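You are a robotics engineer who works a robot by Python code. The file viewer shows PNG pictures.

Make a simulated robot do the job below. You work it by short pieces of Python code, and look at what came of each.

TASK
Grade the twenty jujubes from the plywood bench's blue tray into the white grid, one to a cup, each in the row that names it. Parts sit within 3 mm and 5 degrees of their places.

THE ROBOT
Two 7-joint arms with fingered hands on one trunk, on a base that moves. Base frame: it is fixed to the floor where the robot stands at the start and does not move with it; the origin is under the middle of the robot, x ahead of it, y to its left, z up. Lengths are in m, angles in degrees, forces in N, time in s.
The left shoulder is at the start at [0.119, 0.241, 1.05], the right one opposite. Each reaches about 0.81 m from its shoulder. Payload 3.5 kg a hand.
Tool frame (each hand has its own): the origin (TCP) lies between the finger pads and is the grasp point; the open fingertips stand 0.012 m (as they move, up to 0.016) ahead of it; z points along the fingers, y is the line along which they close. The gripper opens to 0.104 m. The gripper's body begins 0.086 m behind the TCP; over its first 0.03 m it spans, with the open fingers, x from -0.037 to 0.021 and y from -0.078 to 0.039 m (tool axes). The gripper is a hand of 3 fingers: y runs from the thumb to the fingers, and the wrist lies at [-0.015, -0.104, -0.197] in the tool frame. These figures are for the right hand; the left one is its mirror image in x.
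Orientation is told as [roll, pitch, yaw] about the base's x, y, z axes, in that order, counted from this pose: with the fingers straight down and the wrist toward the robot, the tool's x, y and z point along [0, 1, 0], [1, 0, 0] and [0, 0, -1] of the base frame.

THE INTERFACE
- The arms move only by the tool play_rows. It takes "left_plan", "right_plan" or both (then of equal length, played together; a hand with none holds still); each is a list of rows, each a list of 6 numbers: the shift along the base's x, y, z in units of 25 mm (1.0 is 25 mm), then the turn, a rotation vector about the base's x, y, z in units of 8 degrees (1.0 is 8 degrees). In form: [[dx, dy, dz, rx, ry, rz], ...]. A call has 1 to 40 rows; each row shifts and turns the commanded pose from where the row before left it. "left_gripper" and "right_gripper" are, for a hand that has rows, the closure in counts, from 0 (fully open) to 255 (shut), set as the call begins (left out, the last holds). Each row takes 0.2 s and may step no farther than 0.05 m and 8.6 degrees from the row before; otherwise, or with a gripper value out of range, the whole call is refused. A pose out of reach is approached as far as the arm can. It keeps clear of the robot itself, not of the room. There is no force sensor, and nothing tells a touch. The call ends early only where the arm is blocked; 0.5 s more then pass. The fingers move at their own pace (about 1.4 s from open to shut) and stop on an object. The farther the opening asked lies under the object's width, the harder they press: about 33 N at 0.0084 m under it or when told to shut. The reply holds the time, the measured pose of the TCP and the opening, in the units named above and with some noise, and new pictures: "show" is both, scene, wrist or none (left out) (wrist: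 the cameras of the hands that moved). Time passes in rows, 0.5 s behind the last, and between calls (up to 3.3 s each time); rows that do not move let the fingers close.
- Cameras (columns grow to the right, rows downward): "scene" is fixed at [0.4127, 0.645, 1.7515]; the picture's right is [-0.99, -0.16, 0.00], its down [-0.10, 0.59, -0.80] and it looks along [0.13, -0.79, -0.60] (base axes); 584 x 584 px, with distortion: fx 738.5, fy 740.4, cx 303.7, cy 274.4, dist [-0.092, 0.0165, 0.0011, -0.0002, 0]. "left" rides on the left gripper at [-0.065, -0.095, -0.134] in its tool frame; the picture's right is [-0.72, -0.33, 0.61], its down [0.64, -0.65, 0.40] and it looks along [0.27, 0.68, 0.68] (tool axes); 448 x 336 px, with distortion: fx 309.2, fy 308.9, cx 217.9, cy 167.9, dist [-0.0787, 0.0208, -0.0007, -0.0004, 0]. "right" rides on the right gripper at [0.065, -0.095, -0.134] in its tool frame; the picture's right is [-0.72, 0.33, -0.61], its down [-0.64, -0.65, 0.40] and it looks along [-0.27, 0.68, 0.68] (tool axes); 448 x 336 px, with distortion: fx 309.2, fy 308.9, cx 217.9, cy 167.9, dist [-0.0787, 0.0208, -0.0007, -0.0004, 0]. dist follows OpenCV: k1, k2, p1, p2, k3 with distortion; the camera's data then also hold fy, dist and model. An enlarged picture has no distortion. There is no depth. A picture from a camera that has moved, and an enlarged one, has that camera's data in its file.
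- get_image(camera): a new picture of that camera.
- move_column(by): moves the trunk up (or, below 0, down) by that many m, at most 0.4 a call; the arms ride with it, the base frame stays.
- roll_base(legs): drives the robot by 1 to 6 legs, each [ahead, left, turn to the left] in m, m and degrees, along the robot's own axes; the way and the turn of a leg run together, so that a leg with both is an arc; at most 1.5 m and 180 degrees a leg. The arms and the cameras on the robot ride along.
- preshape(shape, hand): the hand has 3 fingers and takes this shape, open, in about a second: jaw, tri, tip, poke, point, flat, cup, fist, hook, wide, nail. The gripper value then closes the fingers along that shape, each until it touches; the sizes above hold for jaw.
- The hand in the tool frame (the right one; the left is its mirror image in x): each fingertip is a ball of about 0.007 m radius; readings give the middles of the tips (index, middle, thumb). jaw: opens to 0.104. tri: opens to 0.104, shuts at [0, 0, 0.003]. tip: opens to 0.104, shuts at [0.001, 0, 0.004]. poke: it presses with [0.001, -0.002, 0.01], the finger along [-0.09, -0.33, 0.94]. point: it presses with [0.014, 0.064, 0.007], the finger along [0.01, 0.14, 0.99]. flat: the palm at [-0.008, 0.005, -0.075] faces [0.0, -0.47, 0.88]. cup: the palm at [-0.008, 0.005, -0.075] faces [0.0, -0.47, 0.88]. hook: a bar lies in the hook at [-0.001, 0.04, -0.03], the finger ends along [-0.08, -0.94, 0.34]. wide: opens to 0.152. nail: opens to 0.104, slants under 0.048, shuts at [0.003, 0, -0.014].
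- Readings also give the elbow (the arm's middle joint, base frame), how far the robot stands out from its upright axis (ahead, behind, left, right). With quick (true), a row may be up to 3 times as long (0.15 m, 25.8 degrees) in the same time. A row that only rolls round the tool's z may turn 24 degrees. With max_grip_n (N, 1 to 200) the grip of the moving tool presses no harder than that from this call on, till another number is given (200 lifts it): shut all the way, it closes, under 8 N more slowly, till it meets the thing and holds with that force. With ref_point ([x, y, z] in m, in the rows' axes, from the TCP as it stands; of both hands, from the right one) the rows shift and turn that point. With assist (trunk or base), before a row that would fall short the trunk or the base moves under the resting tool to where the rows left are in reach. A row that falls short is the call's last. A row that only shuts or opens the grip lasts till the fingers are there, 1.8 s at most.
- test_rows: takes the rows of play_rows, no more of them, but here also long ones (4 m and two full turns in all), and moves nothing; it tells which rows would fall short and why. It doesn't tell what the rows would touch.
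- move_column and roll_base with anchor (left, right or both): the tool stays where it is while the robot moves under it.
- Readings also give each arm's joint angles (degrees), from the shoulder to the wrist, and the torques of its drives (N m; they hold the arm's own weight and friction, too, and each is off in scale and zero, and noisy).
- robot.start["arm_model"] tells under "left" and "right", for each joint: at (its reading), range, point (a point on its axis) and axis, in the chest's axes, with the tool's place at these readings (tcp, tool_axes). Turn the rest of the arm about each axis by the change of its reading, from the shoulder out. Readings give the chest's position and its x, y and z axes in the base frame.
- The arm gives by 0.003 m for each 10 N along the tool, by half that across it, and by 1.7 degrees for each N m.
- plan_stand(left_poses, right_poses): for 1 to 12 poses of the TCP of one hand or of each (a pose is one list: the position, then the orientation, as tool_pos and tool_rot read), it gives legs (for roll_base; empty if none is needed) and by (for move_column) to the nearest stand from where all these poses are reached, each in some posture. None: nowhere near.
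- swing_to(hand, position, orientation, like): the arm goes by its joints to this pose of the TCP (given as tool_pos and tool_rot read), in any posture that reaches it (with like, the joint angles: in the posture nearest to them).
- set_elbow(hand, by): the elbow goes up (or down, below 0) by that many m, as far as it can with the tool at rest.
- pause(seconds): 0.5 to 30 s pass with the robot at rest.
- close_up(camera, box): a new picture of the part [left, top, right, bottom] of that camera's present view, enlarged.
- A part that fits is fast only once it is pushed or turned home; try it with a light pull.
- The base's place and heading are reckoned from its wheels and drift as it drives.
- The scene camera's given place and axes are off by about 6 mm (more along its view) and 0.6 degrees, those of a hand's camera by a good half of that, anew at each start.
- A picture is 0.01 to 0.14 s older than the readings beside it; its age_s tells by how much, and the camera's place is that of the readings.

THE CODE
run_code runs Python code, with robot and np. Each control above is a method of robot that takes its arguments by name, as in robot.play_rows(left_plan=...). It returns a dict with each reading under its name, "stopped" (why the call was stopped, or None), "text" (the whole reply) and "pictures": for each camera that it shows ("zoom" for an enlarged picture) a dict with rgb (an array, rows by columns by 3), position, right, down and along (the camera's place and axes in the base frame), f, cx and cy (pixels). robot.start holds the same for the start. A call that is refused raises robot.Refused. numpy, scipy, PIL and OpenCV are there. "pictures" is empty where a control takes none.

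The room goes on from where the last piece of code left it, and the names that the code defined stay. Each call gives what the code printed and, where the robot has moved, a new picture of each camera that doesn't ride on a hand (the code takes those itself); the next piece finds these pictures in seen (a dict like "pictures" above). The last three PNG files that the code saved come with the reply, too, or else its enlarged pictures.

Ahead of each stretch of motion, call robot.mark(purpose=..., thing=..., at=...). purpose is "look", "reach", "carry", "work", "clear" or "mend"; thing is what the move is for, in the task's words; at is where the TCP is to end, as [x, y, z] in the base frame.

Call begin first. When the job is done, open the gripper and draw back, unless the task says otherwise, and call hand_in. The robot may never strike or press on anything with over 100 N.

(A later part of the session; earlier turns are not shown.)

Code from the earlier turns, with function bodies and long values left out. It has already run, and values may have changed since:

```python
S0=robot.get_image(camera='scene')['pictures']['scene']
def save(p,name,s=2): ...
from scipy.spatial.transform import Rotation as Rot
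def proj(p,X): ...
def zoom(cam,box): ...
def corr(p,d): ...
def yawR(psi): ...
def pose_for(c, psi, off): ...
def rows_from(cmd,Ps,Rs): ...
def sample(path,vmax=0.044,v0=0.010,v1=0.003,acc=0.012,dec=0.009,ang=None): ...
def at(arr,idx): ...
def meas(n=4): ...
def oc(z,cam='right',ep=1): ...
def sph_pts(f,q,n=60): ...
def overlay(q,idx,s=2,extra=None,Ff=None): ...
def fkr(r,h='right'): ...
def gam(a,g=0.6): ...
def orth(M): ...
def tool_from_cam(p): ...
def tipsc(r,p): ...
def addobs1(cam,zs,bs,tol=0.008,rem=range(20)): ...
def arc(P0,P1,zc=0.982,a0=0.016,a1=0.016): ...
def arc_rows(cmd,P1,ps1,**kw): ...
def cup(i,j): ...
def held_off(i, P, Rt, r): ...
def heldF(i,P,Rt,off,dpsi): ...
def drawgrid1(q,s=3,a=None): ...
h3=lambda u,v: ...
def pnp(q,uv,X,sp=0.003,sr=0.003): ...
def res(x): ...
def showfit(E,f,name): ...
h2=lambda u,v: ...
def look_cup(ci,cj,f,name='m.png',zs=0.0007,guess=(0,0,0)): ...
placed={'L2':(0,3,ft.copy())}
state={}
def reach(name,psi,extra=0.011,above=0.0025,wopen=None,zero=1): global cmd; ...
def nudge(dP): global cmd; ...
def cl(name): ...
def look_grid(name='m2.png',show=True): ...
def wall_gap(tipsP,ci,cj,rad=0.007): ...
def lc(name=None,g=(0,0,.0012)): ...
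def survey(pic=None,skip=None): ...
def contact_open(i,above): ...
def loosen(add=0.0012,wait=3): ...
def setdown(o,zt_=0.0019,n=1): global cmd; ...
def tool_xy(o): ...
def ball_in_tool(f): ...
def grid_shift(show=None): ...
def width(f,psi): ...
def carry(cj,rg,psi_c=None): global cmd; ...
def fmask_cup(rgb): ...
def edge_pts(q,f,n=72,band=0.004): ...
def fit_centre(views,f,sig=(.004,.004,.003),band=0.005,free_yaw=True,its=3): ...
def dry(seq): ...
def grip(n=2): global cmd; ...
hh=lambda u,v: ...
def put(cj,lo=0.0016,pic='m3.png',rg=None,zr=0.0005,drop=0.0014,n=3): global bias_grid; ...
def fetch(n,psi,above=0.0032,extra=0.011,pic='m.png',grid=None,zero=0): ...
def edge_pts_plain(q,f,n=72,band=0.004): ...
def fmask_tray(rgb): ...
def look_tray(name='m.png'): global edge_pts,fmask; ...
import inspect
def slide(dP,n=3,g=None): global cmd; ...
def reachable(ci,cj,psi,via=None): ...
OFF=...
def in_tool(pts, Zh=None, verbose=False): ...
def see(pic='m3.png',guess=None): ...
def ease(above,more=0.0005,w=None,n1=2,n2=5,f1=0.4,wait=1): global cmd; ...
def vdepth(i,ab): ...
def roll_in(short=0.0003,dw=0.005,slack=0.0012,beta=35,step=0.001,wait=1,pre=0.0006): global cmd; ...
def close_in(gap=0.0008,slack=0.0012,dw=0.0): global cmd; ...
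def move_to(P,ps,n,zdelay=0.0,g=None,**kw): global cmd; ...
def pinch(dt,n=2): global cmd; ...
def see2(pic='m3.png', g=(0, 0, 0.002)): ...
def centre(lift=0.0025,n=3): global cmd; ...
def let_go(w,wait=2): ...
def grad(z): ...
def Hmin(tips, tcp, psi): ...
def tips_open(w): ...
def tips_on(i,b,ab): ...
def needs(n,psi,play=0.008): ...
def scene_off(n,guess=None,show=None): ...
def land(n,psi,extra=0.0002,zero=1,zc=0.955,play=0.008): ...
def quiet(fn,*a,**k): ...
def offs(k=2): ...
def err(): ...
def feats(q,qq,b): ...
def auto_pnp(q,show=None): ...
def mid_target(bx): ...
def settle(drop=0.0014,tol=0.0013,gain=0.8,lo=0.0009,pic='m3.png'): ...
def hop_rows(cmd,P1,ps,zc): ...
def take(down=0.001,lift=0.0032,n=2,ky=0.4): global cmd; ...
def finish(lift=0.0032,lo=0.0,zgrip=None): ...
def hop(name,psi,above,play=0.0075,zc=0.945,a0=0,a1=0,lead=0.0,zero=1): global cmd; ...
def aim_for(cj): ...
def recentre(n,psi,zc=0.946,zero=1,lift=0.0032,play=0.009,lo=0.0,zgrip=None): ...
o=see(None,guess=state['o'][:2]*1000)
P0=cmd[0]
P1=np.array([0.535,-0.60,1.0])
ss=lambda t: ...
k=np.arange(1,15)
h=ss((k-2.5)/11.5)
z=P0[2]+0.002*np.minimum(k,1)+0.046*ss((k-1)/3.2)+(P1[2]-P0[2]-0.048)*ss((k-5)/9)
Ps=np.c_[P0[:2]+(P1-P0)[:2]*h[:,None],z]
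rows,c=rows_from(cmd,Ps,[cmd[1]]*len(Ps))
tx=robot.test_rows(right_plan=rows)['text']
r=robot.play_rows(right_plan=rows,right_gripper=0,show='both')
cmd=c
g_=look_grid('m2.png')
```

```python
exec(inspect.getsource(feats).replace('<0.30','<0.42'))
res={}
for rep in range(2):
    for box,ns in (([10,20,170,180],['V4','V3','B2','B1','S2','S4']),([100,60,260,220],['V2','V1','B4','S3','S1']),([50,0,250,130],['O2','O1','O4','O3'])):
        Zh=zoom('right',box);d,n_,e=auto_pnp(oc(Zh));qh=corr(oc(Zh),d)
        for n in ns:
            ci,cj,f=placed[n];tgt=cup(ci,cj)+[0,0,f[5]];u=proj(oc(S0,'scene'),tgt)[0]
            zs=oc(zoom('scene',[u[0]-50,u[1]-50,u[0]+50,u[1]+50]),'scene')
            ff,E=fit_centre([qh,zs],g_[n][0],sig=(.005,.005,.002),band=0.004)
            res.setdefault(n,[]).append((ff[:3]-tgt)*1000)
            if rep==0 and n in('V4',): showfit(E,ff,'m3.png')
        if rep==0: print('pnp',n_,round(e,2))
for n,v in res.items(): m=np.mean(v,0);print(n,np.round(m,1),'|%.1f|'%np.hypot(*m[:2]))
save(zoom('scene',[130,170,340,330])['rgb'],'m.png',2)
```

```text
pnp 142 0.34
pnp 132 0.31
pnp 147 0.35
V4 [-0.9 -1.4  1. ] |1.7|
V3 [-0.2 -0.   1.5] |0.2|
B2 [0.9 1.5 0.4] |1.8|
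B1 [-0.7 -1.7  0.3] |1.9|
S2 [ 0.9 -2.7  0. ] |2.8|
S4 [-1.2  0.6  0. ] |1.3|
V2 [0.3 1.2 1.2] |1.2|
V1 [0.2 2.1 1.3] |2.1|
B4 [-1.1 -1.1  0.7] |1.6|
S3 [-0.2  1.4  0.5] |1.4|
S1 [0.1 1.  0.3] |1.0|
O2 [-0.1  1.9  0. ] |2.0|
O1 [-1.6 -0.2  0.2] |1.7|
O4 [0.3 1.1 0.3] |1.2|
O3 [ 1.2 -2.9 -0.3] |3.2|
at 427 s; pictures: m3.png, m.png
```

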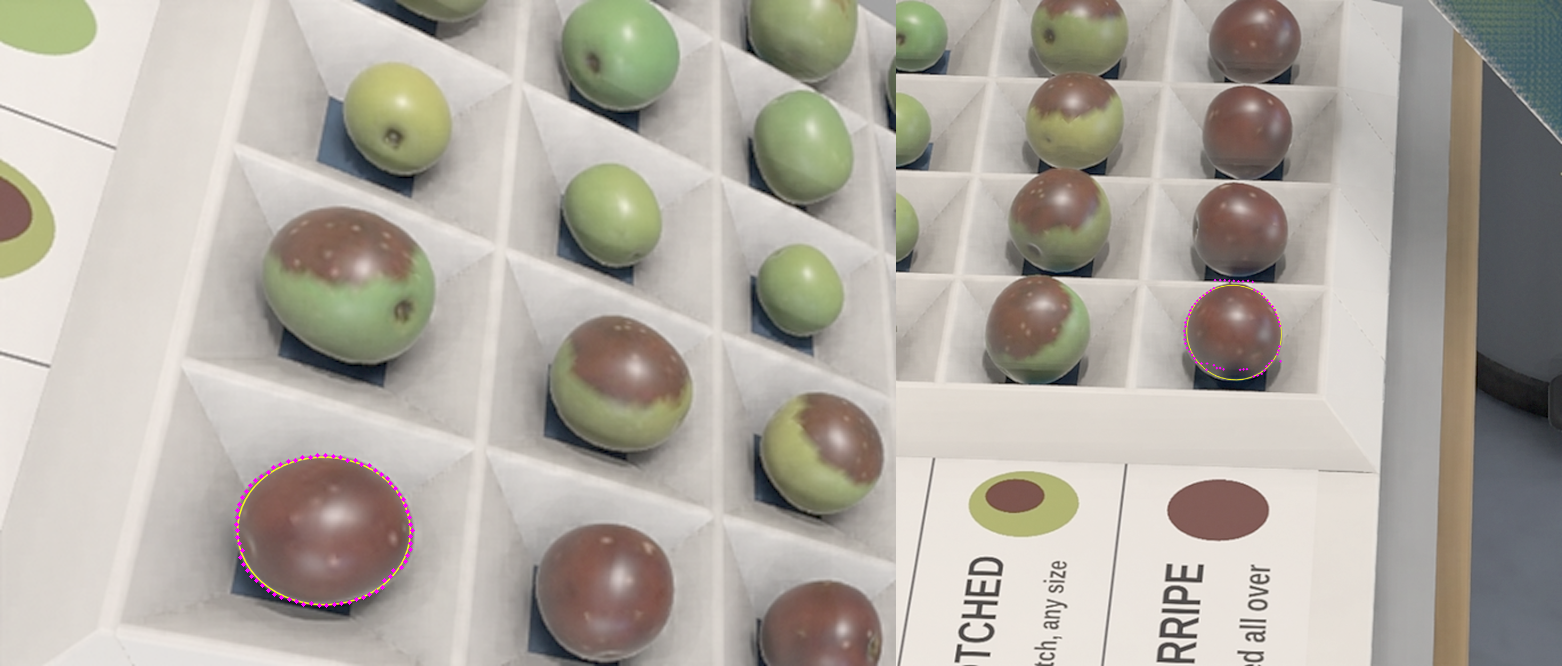

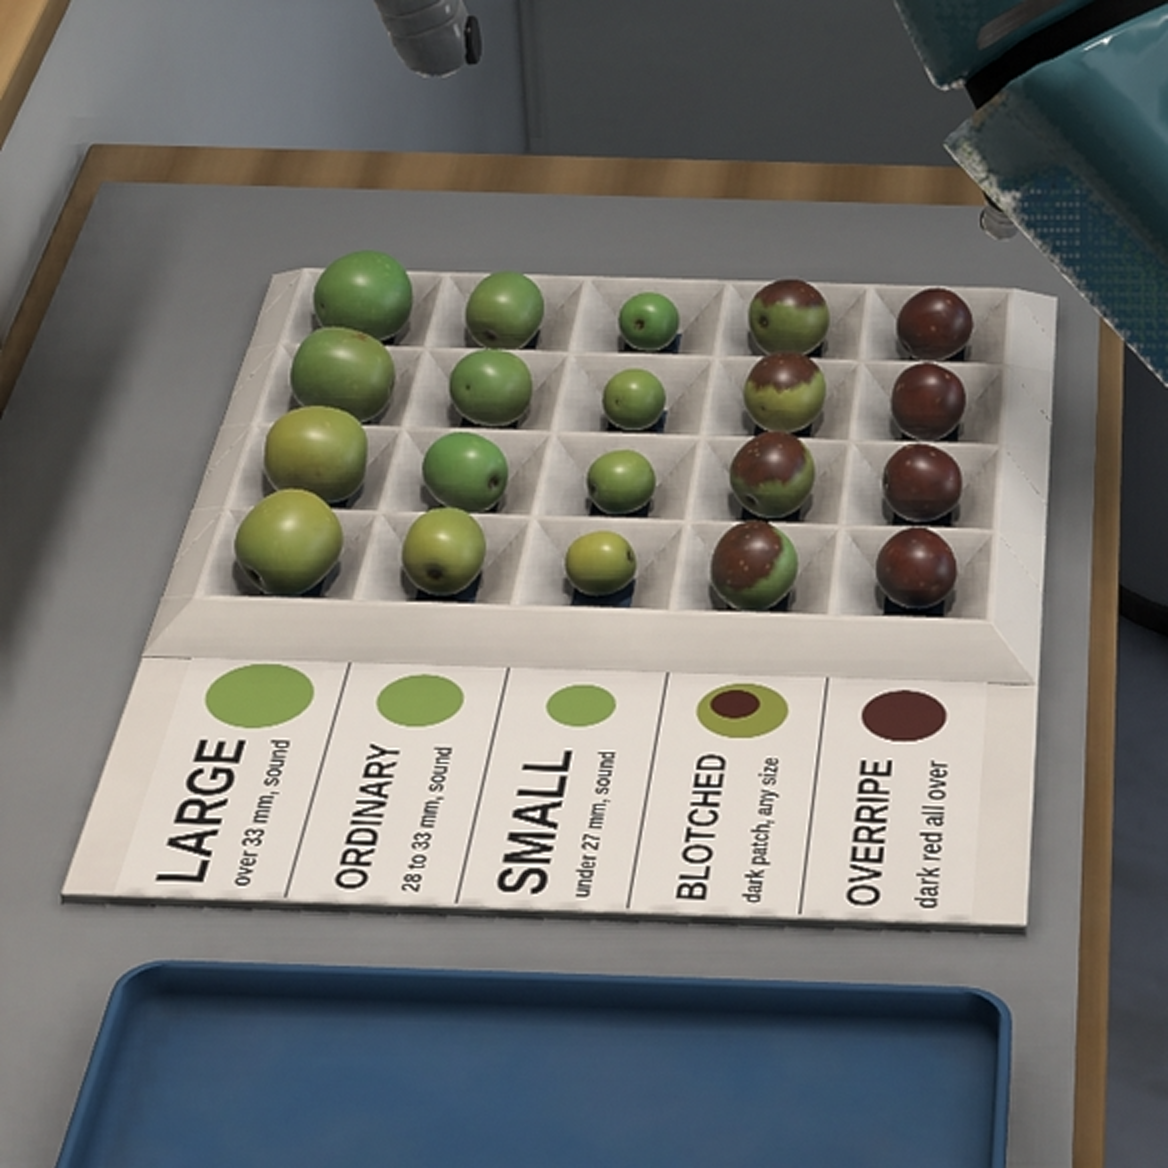

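```python
TZ=[2.4]
def hop_rows(cmd,P1,ps,zc):
    mj=lambda t:(lambda u:u**3*(10-15*u+6*u*u))(np.clip(t,0,1));ss=lambda t:(lambda u:u*u*(3-2*u))(np.clip(t,0,1))
    P0=cmd[0];rv=Rot.from_matrix(yawR(ps)@cmd[1].T).as_rotvec();ang=np.degrees(np.linalg.norm(rv));D=np.linalg.norm((P1-P0)[:2])
    nh=int(max(5,np.ceil(ang*1.5/8.4),np.ceil(D*1.9/0.044)));down=P0[2]>zc;N=nh+4;k=np.arange(1,N+1)
    h=mj((k-1)/nh) if not down else mj(k/(nh+1));w=ss((k-1)/nh);z=P0[2]+(zc-P0[2])*ss(k/(nh+1 if down else 2.4))+(P1[2]-zc)*ss((k-(nh-0.3))/4.3)
    Ps=np.c_[P0[:2]+(P1-P0)[:2]*h[:,None],z];Rs=[Rot.from_rotvec(rv*x).as_matrix()@cmd[1] for x in w]
    rows,c=rows_from(cmd,Ps,Rs);return rows,c,Ps
OFF.update(O3=(.9,-2.4),S2=(.9,-2.6))
def aim_for(cj): return np.array([0.0,0.0,0])
bias_m=np.array([0.0005,0.0015,0.0003])
o1=land('O3',-18,zc=0.952,zero=0,play=0.009,extra=0.0003);o=see('m.png')
assert np.hypot(*(o-o1)[:2])<0.001 and np.hypot(*(o[:2]-np.array(OFF['O3'])/1000))<0.002
o=finish(lift=0.0032,lo=0.0004,zgrip=0.0083)
```

```text
hop O3 rows 16 None open 0.0342 0.0343 above 7.2 read-cmd [-0.  -0.3  0.8] [48.2, 67.2, -50.2, 95.5, 40.1, -67.3, 63.9]
offset mm [ 1.  -2.   0.4] pnp [-0.2 -0.3 -0.6] 34 0.2 [61, 61]
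cup middle in tool [-1.2 -2.3 12. ] ball in tool [-2.8 -0.8 12. ]
L2 (0, 3) [0. 0.] |0.0| 0; L1 (0, 2) [-1.7  2.1] |2.7| 19; L3 (0, 1) [ 0.4 -1.2] |1.3| 18; L4 (0, 0) [-0.7  0.1] |0.7| 64; B3 (3, 3) [1.4 0.5] |1.5| 59; B4 (3, 2) [-0.9 -1.9] |2.1| 48; B1 (3, 1) [-0.8 -1.8] |1.9| 46; O4 (1, 3) [0. 0.] |0.0| 2; O1 (1, 2) [0. 0.] |0.0| 0; O2 (1, 1) [3.3 0. ] |3.3| 60; O3 (1, 0) [ 0.9 -1.5] |1.7| 55; B2 (3, 0) [0.7 1.6] |1.8| 64; V1 (4, 3) [0.7 0.3] |0.7| 61; V2 (4, 2) [ 0.5 -0.1] |0.6| 51; V3 (4, 1) [ 0.2 -1.3] |1.4| 54; V4 (4, 0) [-0.5 -2.4] |2.5| 65; S1 (2, 3) [-0.1  1.1] |1.1| 67; S3 (2, 2) [-0.2  1.2] |1.2| 68; S4 (2, 1) [-1.4  1.1] |1.7| 68; S2 (2, 0) [ 0.6 -2.3] |2.3| 72; 
offset mm [ 1.  -2.1  0.4] pnp [-0.1 -0.4 -0.7] 37 0.17 [62, 61]
cup middle in tool [-1.  -2.5 11.8] ball in tool [-2.7 -0.9 11.8]
take [-0.  -0.   3.5] [ 1.3 -2.1  0.3] None 0.0216 [[0.0057, 0.0157, 0.0041], [-0.0114, 0.018, 0.0041], [0.0006, -0.0211, 0.0026]] read-cmd [-0.4 -2.4  0.6]
offset mm [-1.  -2.6  0.4] pnp [-1.1  0.2  1.7] 40 0.23 [47, 48]
cup middle in tool [-1.2 -0.2 10.5] ball in tool [-3.9 -0.3 10.5] held at [-2.7 -0.9 11.8]
hand error in tool [ 2.7 -0. ] height 0.0
read-cmd [ 0.5 -0.2  0.4] None 0.0216
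offset mm [-0.9  0.7  2.6] pnp [-0.9 -0.   1.6] 35 0.18 [46, 47]
cup middle in tool [-3.8  0.1 11.9] ball in tool [-3.5 -1.   9.8] held at [-2.7 -0.9 11.8]
hand error in tool [-0.4  0.3] height 2.2
let go 0.0263 0.0241 [[0.0054, 0.019, 0.0038], [-0.0111, 0.021, 0.0038], [0.0, -0.0223, 0.0028]]
offset mm [-1.2  1.9  0.4] pnp [-1.4 -0.1  1.3] 30 0.19 [48, 54]
cup middle in tool [-4.5  0.5 11.9] ball in tool [-3.1 -1.2 11.9]
offset mm [-1.2  2.1  0.4] pnp [-1.6 -0.2  1.3] 30 0.22 [48, 54]
cup middle in tool [-4.6  0.5 11.9] ball in tool [-3.  -1.2 11.9]
at 435 s; pictures: scene, m.png, m2.png, m3.png
```

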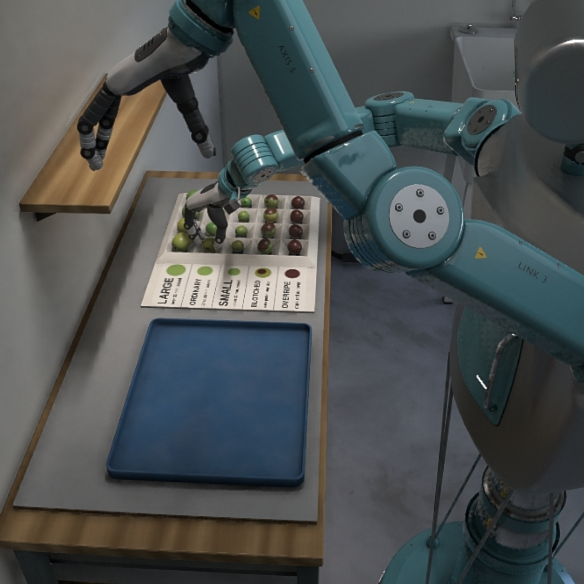

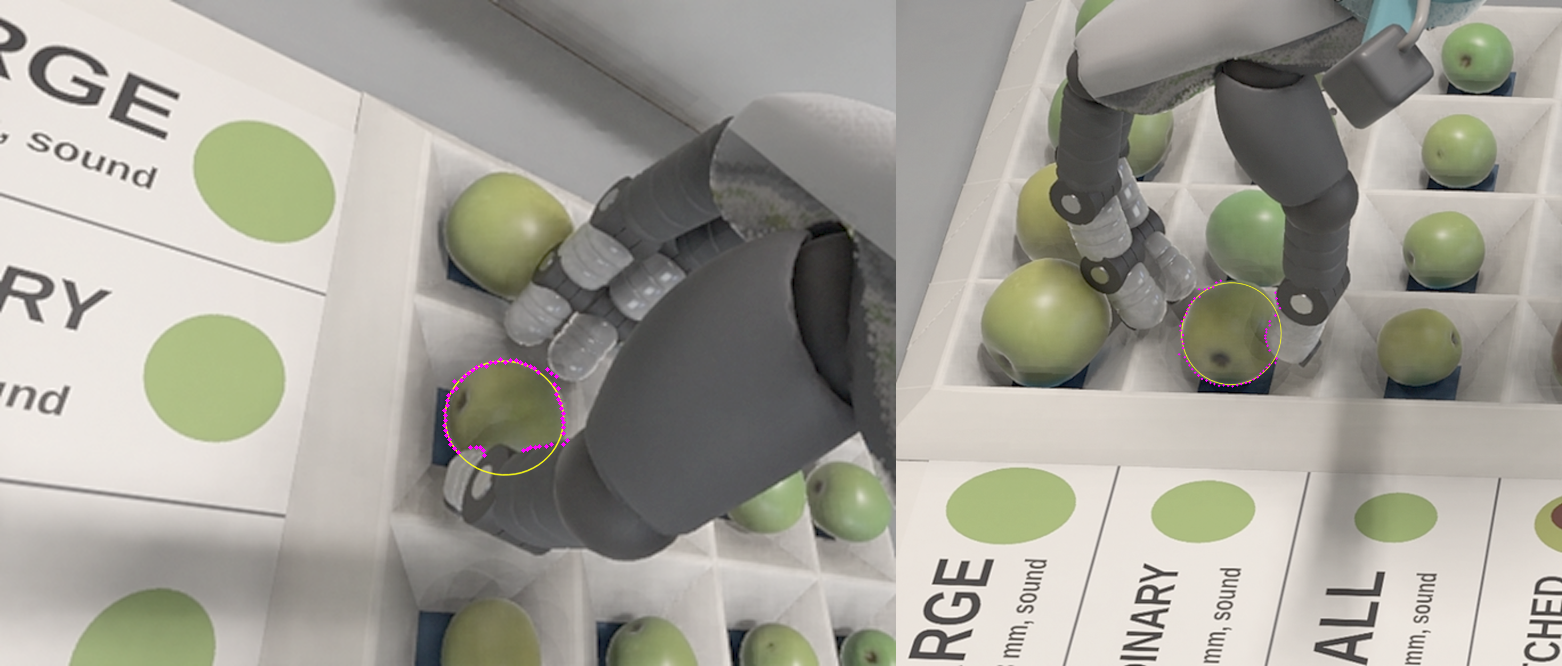

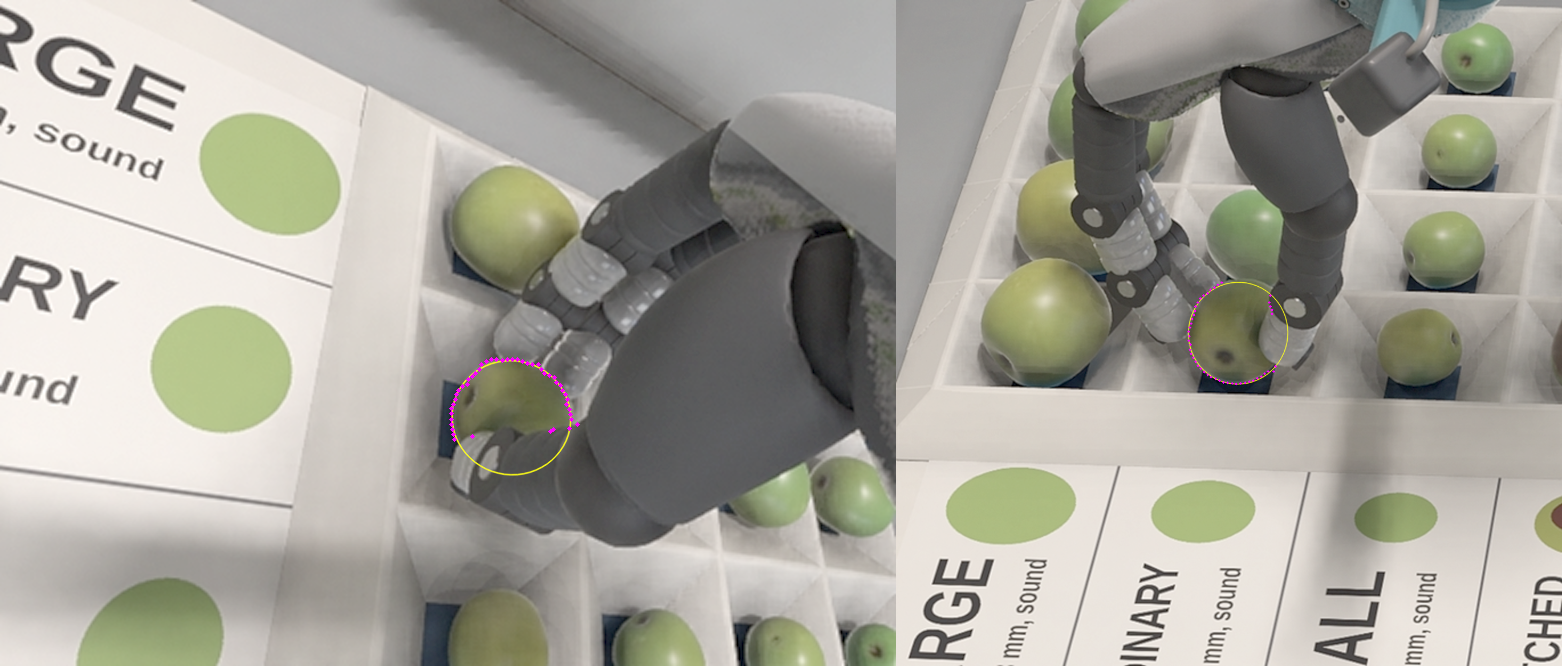

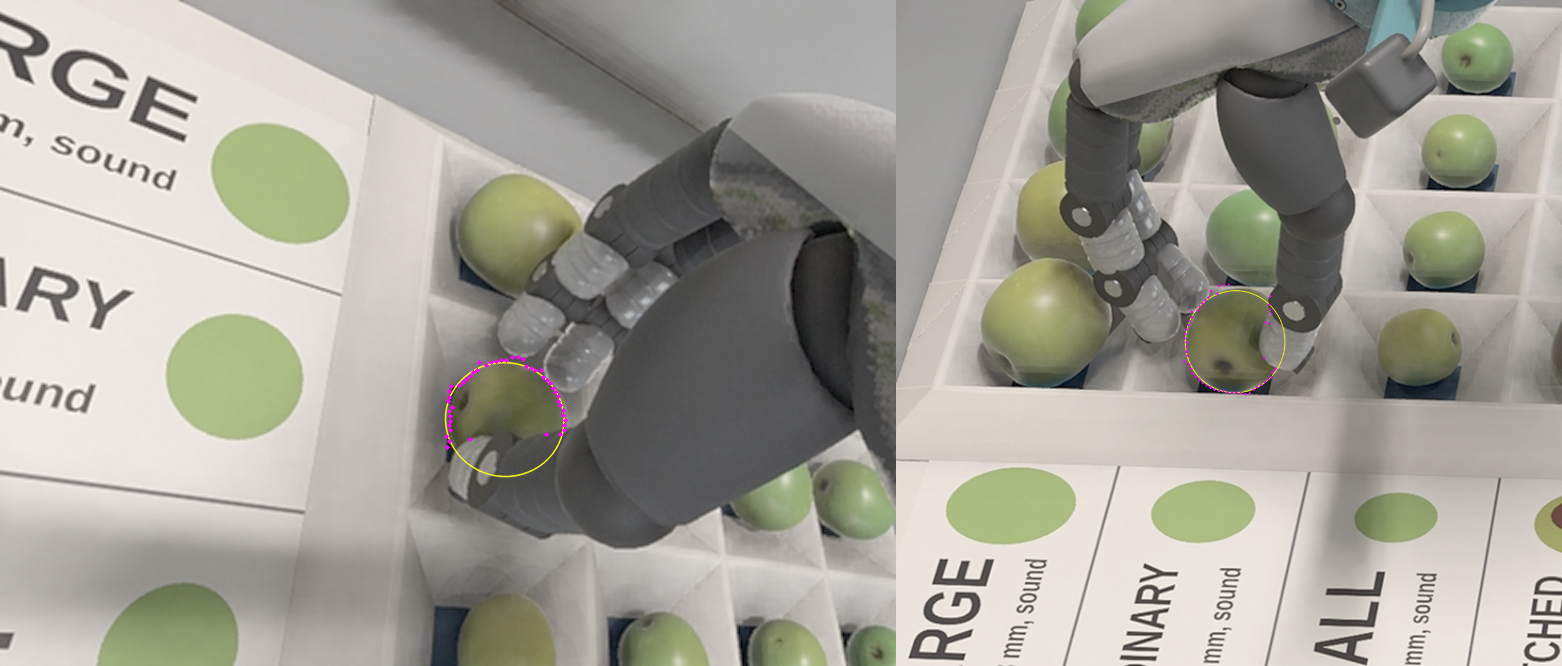

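```python
bias_m=np.array([0.0005,0.0012,-0.0003])
def aim_for(cj): return np.array([0.0,0.0003,0])
print(needs('S2',3,.009))
o=see(None,guess=state['o'][:2]*1000);assert np.hypot(*o[:2])<0.0027
o1=land('S2',3,zc=0.947,zero=1,play=0.009,extra=0.0003);o=see('m.png')
assert np.hypot(*(o-o1)[:2])<0.0006 and np.hypot(*(o[:2]-np.array(OFF['S2'])/1000))<0.0018
o=finish(lift=0.0034,lo=-0.0001,zgrip=0.008)
```

```text
[np.float64(8.6), np.float64(3.6), np.float64(4.6)]
offset mm [-1.2  2.   0.4] pnp [-1.5 -0.1  1.4] 30 0.21 [48, 54]
cup middle in tool [-4.5  0.5 11.8] ball in tool [-3.  -1.3 11.8]
hop S2 rows 10 None open 0.0251 0.0233 above 8.9 read-cmd [ 0.7 -0.8  1.4] [39.1, 82.4, -51.0, 106.7, 49.8, -47.3, 50.2]
offset mm [ 1.1 -2.3  0.4] pnp [-0.6 -0.5  1.8] 44 0.25 [52, 72]
cup middle in tool [ 0.2 -2.5 11.1] ball in tool [-2.2 -1.5 11.1]
L2 (0, 3) [-0.3 -0.2] |0.3| 56; L1 (0, 2) [-1.4 -0.4] |1.4| 42; L3 (0, 1) [-0.5 -0.4] |0.7| 43; L4 (0, 0) [-0.4  0.4] |0.6| 59; B3 (3, 3) [1.2 0.8] |1.5| 59; B4 (3, 2) [-0.9 -1.9] |2.1| 47; B1 (3, 1) [-0.8 -1.5] |1.7| 45; O4 (1, 3) [0. 0.] |0.0| 1; O1 (1, 2) [0. 0.] |0.0| 0; O2 (1, 1) [-0.2  2. ] |2.0| 17; O3 (1, 0) [-1.5  1.5] |2.1| 60; B2 (3, 0) [0.7 1.8] |1.9| 65; V1 (4, 3) [0.8 0.2] |0.8| 61; V2 (4, 2) [ 0.5 -0.1] |0.5| 51; V3 (4, 1) [ 0.2 -1.4] |1.4| 54; V4 (4, 0) [-0.5 -2.4] |2.5| 66; S1 (2, 3) [0. 0.] |0.0| 0; S3 (2, 2) [-0.1  1.1] |1.1| 28; S4 (2, 1) [-1.2  1. ] |1.6| 69; S2 (2, 0) [ 0.9 -2.3] |2.5| 72; 
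offset mm [ 1.1 -2.3  0.4] pnp [-0.6 -0.5  1.8] 44 0.25 [52, 72]
cup middle in tool [ 0.1 -2.4 11.1] ball in tool [-2.2 -1.4 11.2]
take [ 0.  -0.   3.2] [ 2.5 -2.1 -0.2] None 0.0144 [[0.0056, 0.0137, 0.0045], [-0.0117, 0.0152, 0.0038], [0.0013, -0.0157, 0.0026]] read-cmd [ 1.1 -0.3  0.5]
offset mm [ 0.7 -0.4  3.2] pnp [-0.2 -0.   1.3] 40 0.16 [41, 72]
cup middle in tool [-2.6 -0.5 11.5] ball in tool [-3.   0.2  8.8] held at [-2.2 -1.4 11.2]
hand error in tool [ 0.8 -0.3] height 2.8
read-cmd [ 0.9 -0.9  1.2] None 0.0144
offset mm [ 0.3 -1.3  1.5] pnp [ 0.6 -0.3  0.4] 37 0.25 [39, 72]
cup middle in tool [-2.4 -0.2 10.6] ball in tool [-3.8  0.1  9.5] held at [-2.2 -1.4 11.2]
hand error in tool [1.6 0. ] height 1.1
read-cmd [1.3 0.8 0.5] None 0.0144
offset mm [-0.1  1.5  0.5] pnp [-0.1  0.3  0.7] 32 0.25 [40, 72]
cup middle in tool [-5.5  0.3  9.9] ball in tool [-3.9  0.2  9.8] held at [-2.2 -1.4 11.2]
hand error in tool [-1.2  0.5] height 0.1
let go 0.0185 0.0164 [[0.0054, 0.0159, 0.0038], [-0.0116, 0.0173, 0.0043], [0.0012, -0.0186, 0.0037]]
offset mm [0.2 2.7 0.4] pnp [-0.4 -0.   0.6] 34 0.21 [46, 72]
cup middle in tool [-6.   0.4 10.1] ball in tool [-3.3  0.7 10.1]
offset mm [0.1 2.7 0.4] pnp [-0.5  0.   0.6] 35 0.21 [46, 72]
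cup middle in tool [-5.9  0.4 10.1] ball in tool [-3.2  0.6 10.1]
at 441 s; pictures: scene, m.png, m2.png, m3.png
```

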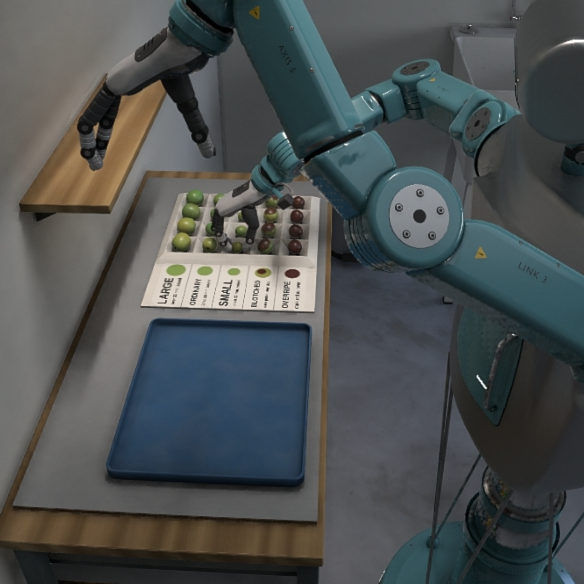

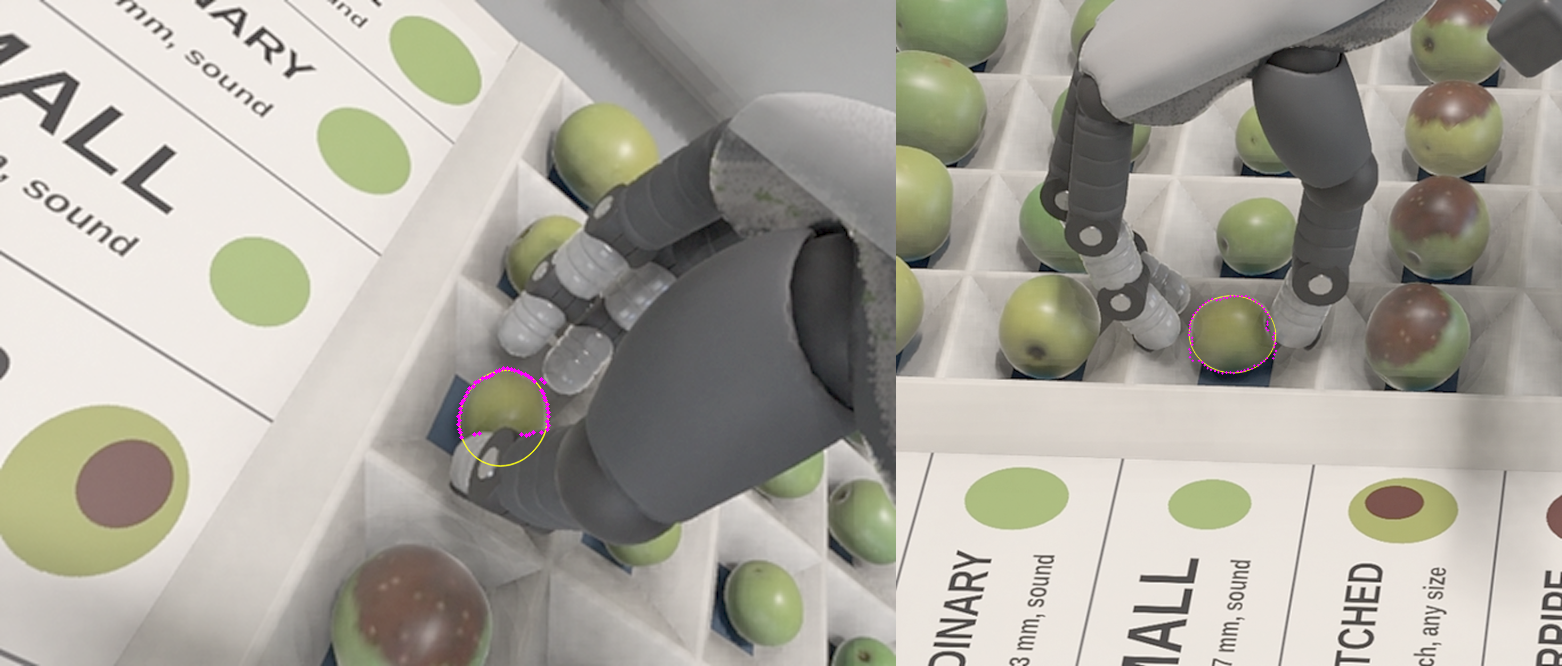

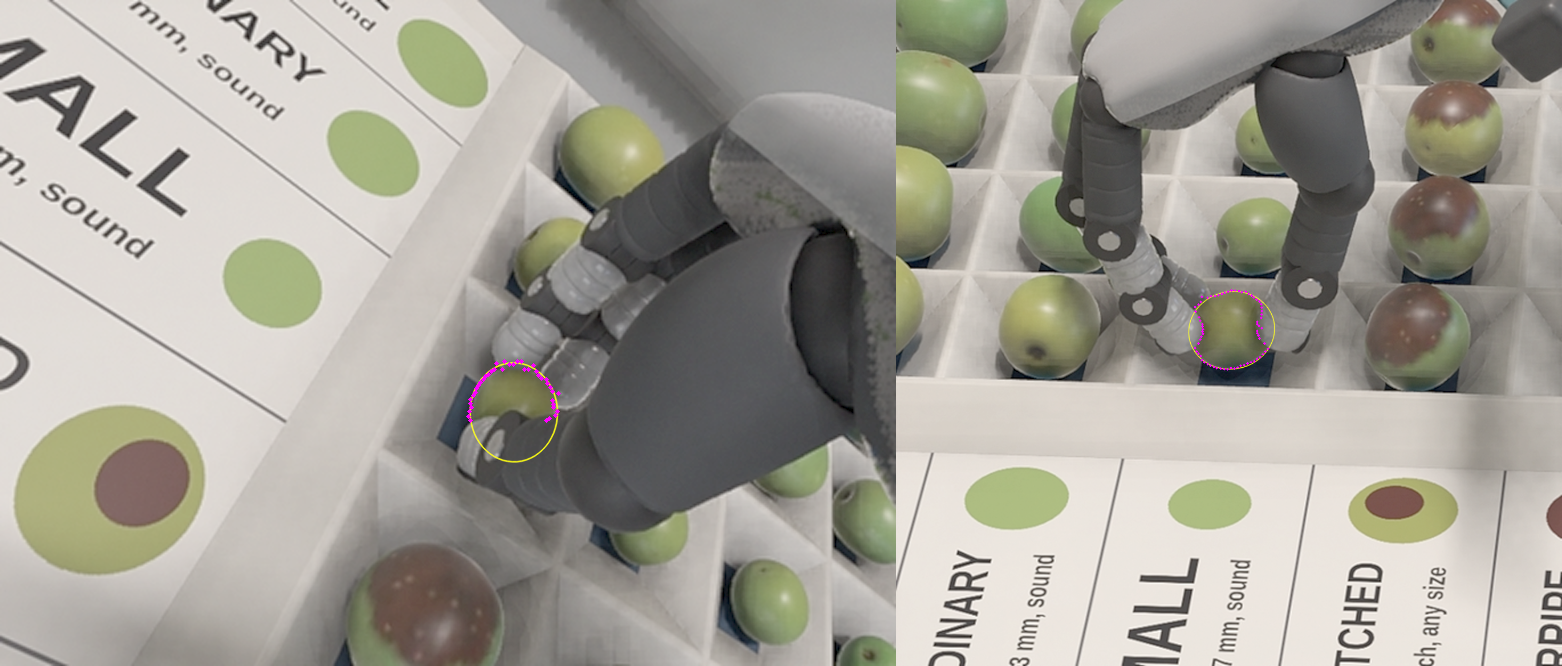

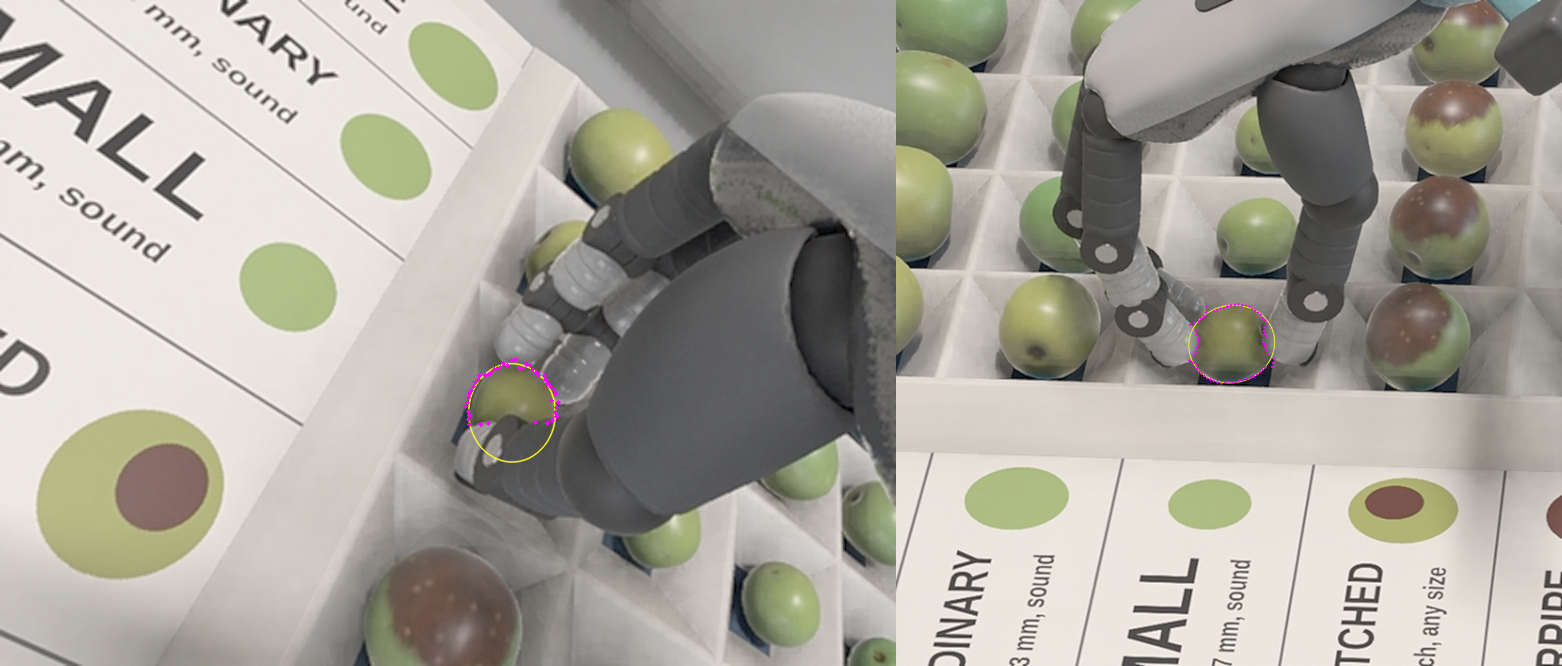

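```python
def aim_for(cj): return np.array([0.0,0.0006,0])
r=take(down=0.0012,lift=0.0022);o=see2('m2.png');e=err()
```

```text
take [-0.   0.   1.2] [-2.5  0.6 -1. ] None 0.0137 [[0.0066, 0.0142, 0.0038], [-0.0107, 0.0151, 0.0042], [0.0002, -0.0165, 0.0034]] read-cmd [-1.  -1.4 -0.2]
offset mm [-0.3 -2.4  1.3] pnp [-1.5 -0.3 -0.4] 39 0.21 [41, 72]
cup middle in tool [-1.4  0.6 10.5] ball in tool [-3.8  0.2  9.6] held at [-3.2  0.6 10.1]
hand error in tool [3.  0.9] height 0.9
at 442 s; pictures: scene, m2.png
```

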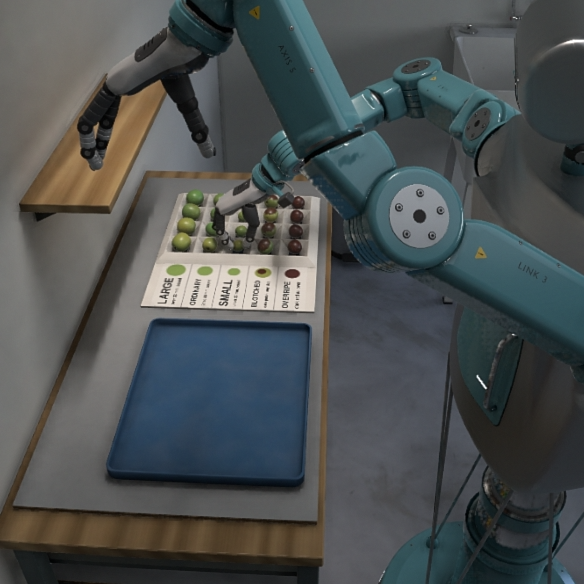

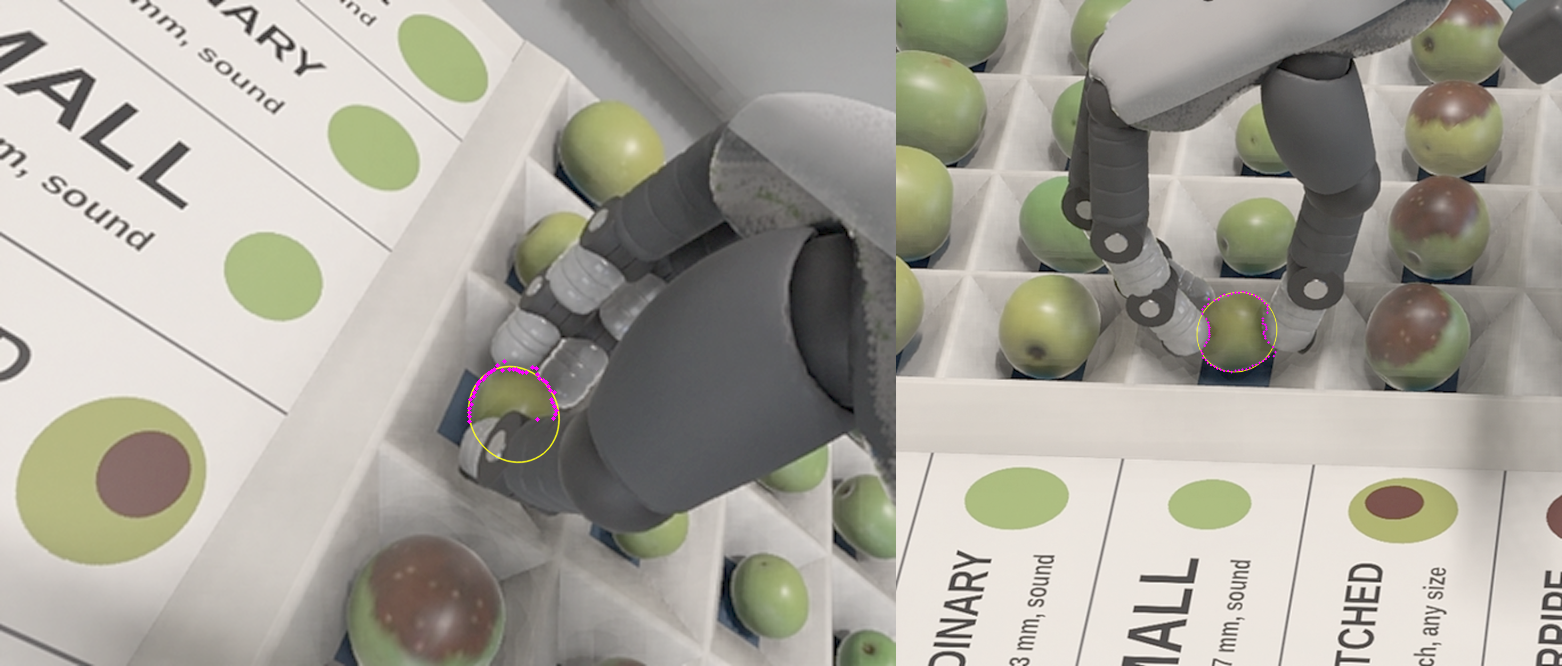

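```python
r=slide(cmd[1]@np.array([.0008,.0002,0]),2);o=see2('m2.png',g=(0,0,.001));e=err()
```

```text
read-cmd [-0.1 -1.8  0.5] None 0.0137
offset mm [ 0.8 -1.9  0.5] pnp [-0.8 -0.4  0.9] 36 0.25 [39, 72]
cup middle in tool [-2.6 -0.5 10.7] ball in tool [-4.6  0.3 10.6] held at [-3.2  0.6 10.1]
hand error in tool [ 2.5 -0.2] height 0.1
at 443 s; pictures: scene, m2.png
```

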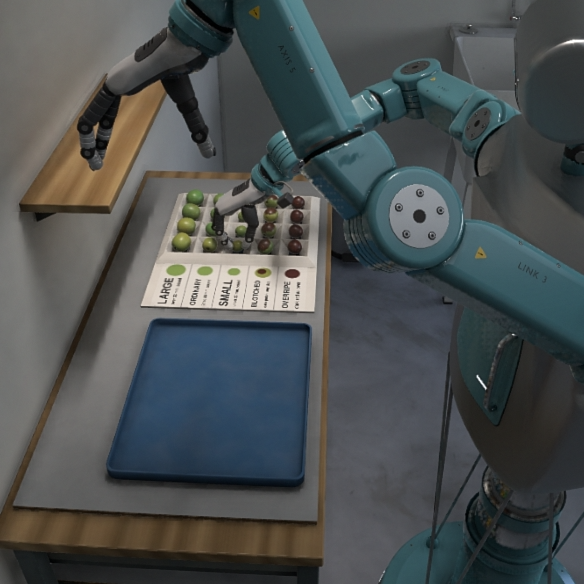

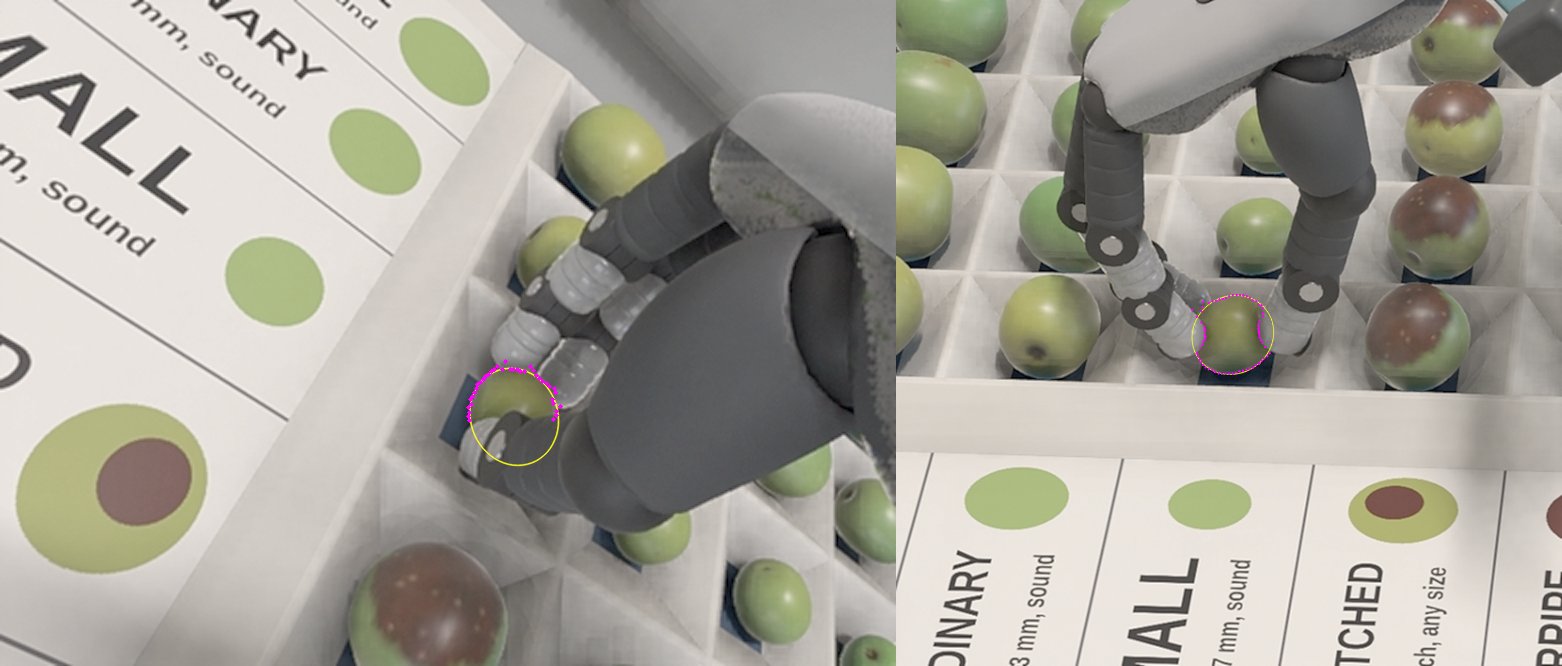

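```python
import inspect
robot.mark(purpose='mend',thing='small jujube',at=[float(x) for x in cmd[0]+cmd[1]@np.array([.001,0,0])])
slide(cmd[1]@np.array([.001,0,0]),2)
o=see2('m2.png',g=(0,0,.001));print(np.round(o*1000,1));err()
```

```text
read-cmd [ 0.6 -0.4  0.3] None 0.0137
offset mm [ 0.8 -1.4  0.9] pnp [0.2 0.6 0.9] 35 0.15 [39, 72]
cup middle in tool [-3.2 -0.4 11.3] ball in tool [-4.6  0.4 10.8] held at [-3.2  0.6 10.1]
[ 0.8 -1.4  0.9]
hand error in tool [ 2.1 -0.1] height 0.5
at 444 s; pictures: scene, m2.png
```

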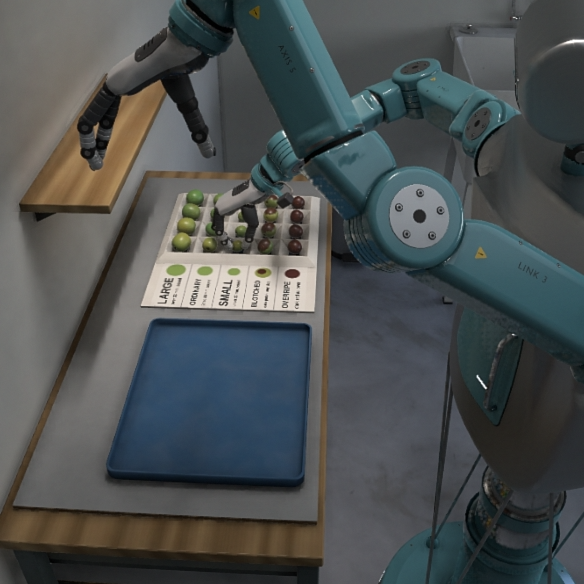

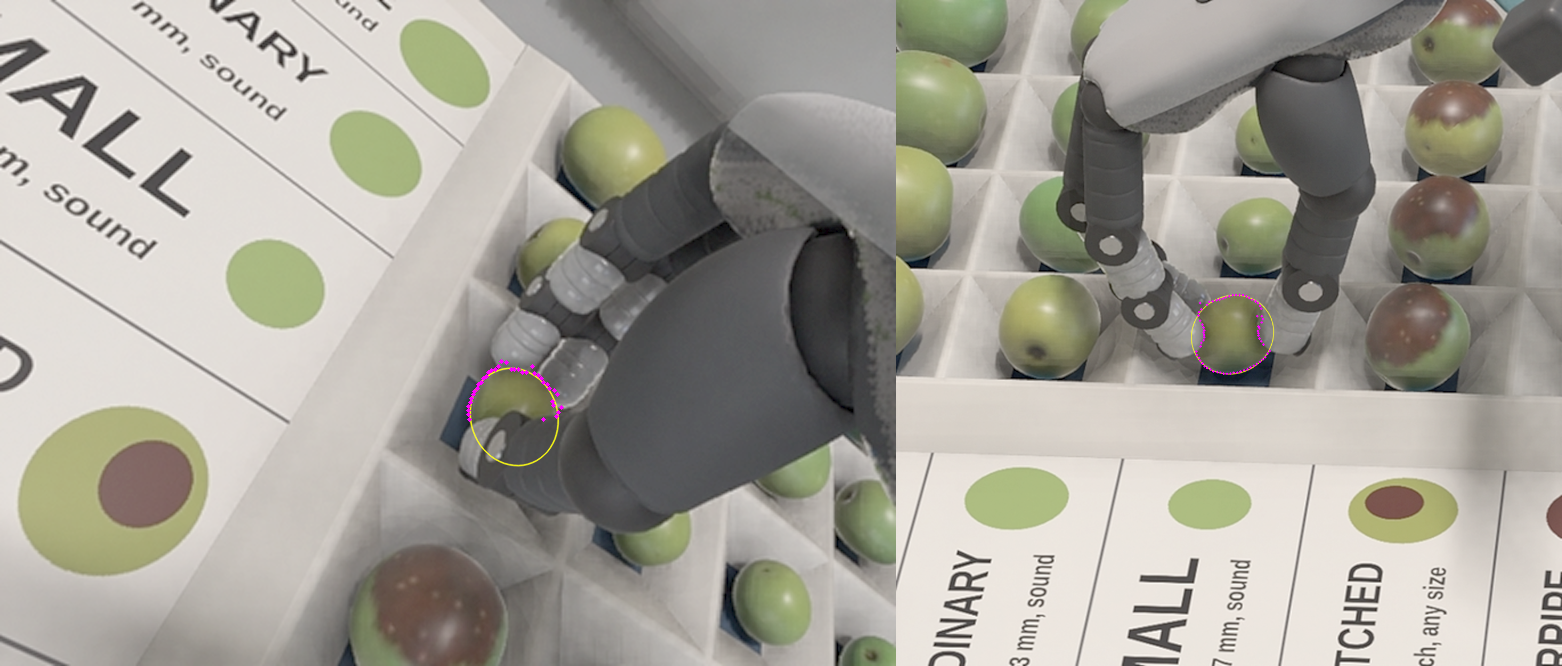

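```python
w=contact_open(state['i'],state['ball2'][2]-0.0035)-0.0001
print(w)
let_go(w)
o1=see('m3.png',guess=(0.8,-1.0))
print(o1)
```

```text
0.01770971697029537
let go 0.0177 0.0156 [[0.006, 0.0149, 0.0043], [-0.01, 0.0164, 0.0052], [0.0011, -0.0177, 0.0046]]
offset mm [0.7 0.7 0.4] pnp [-0.4  0.1  1.2] 36 0.3 [44, 72]
cup middle in tool [-3.8 -0.4 11.3] ball in tool [-3.1  0.3 11.3]
[0.0007 0.0007 0.0004]
at 445 s; pictures: scene, m3.png
```

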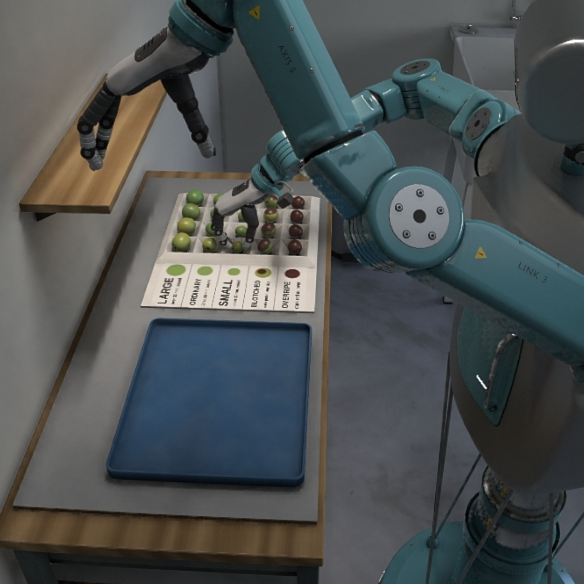

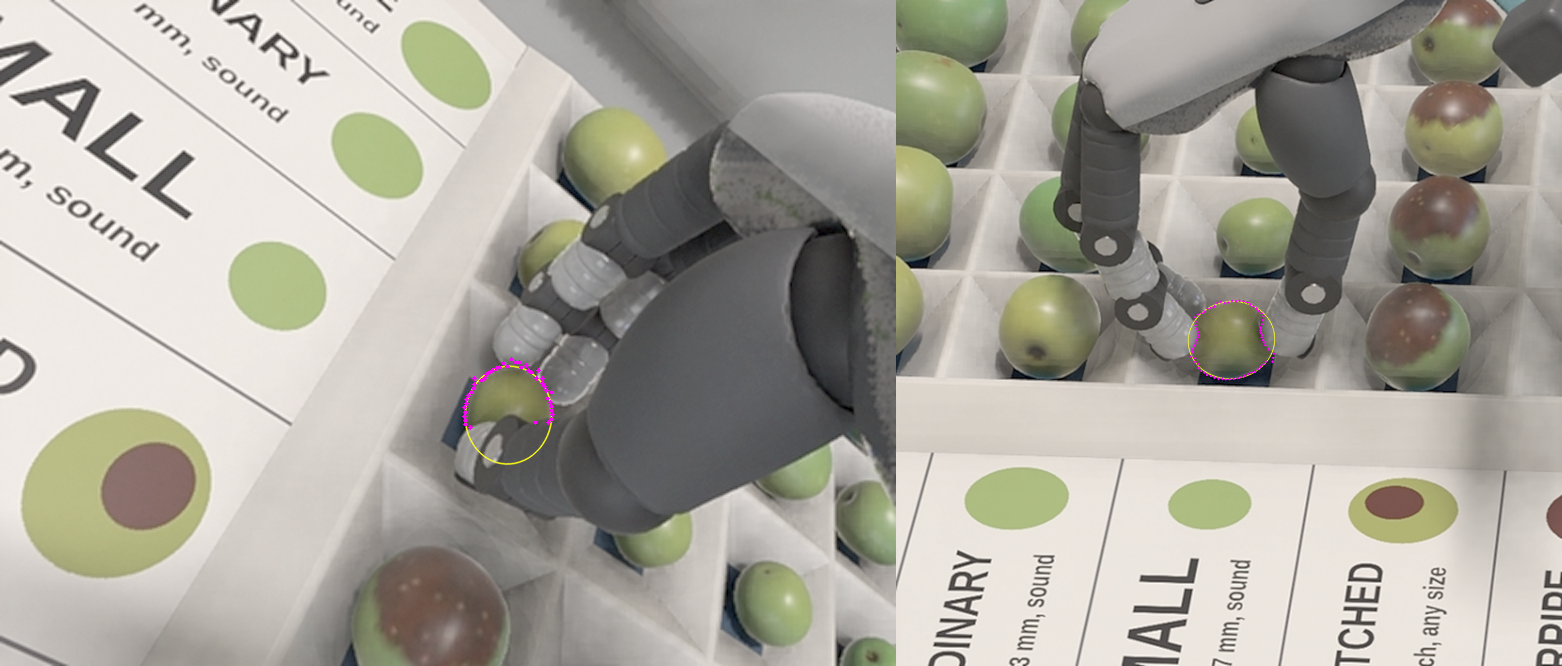

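```python
o2=see('m3.png',guess=(0.7,0.7))
print(o2)
```

```text
offset mm [0.8 0.7 0.4] pnp [-0.4  0.   1.1] 37 0.27 [44, 72]
cup middle in tool [-3.8 -0.5 11.3] ball in tool [-3.1  0.3 11.3]
[0.0008 0.0007 0.0004]
at 445 s; pictures: m3.png
```

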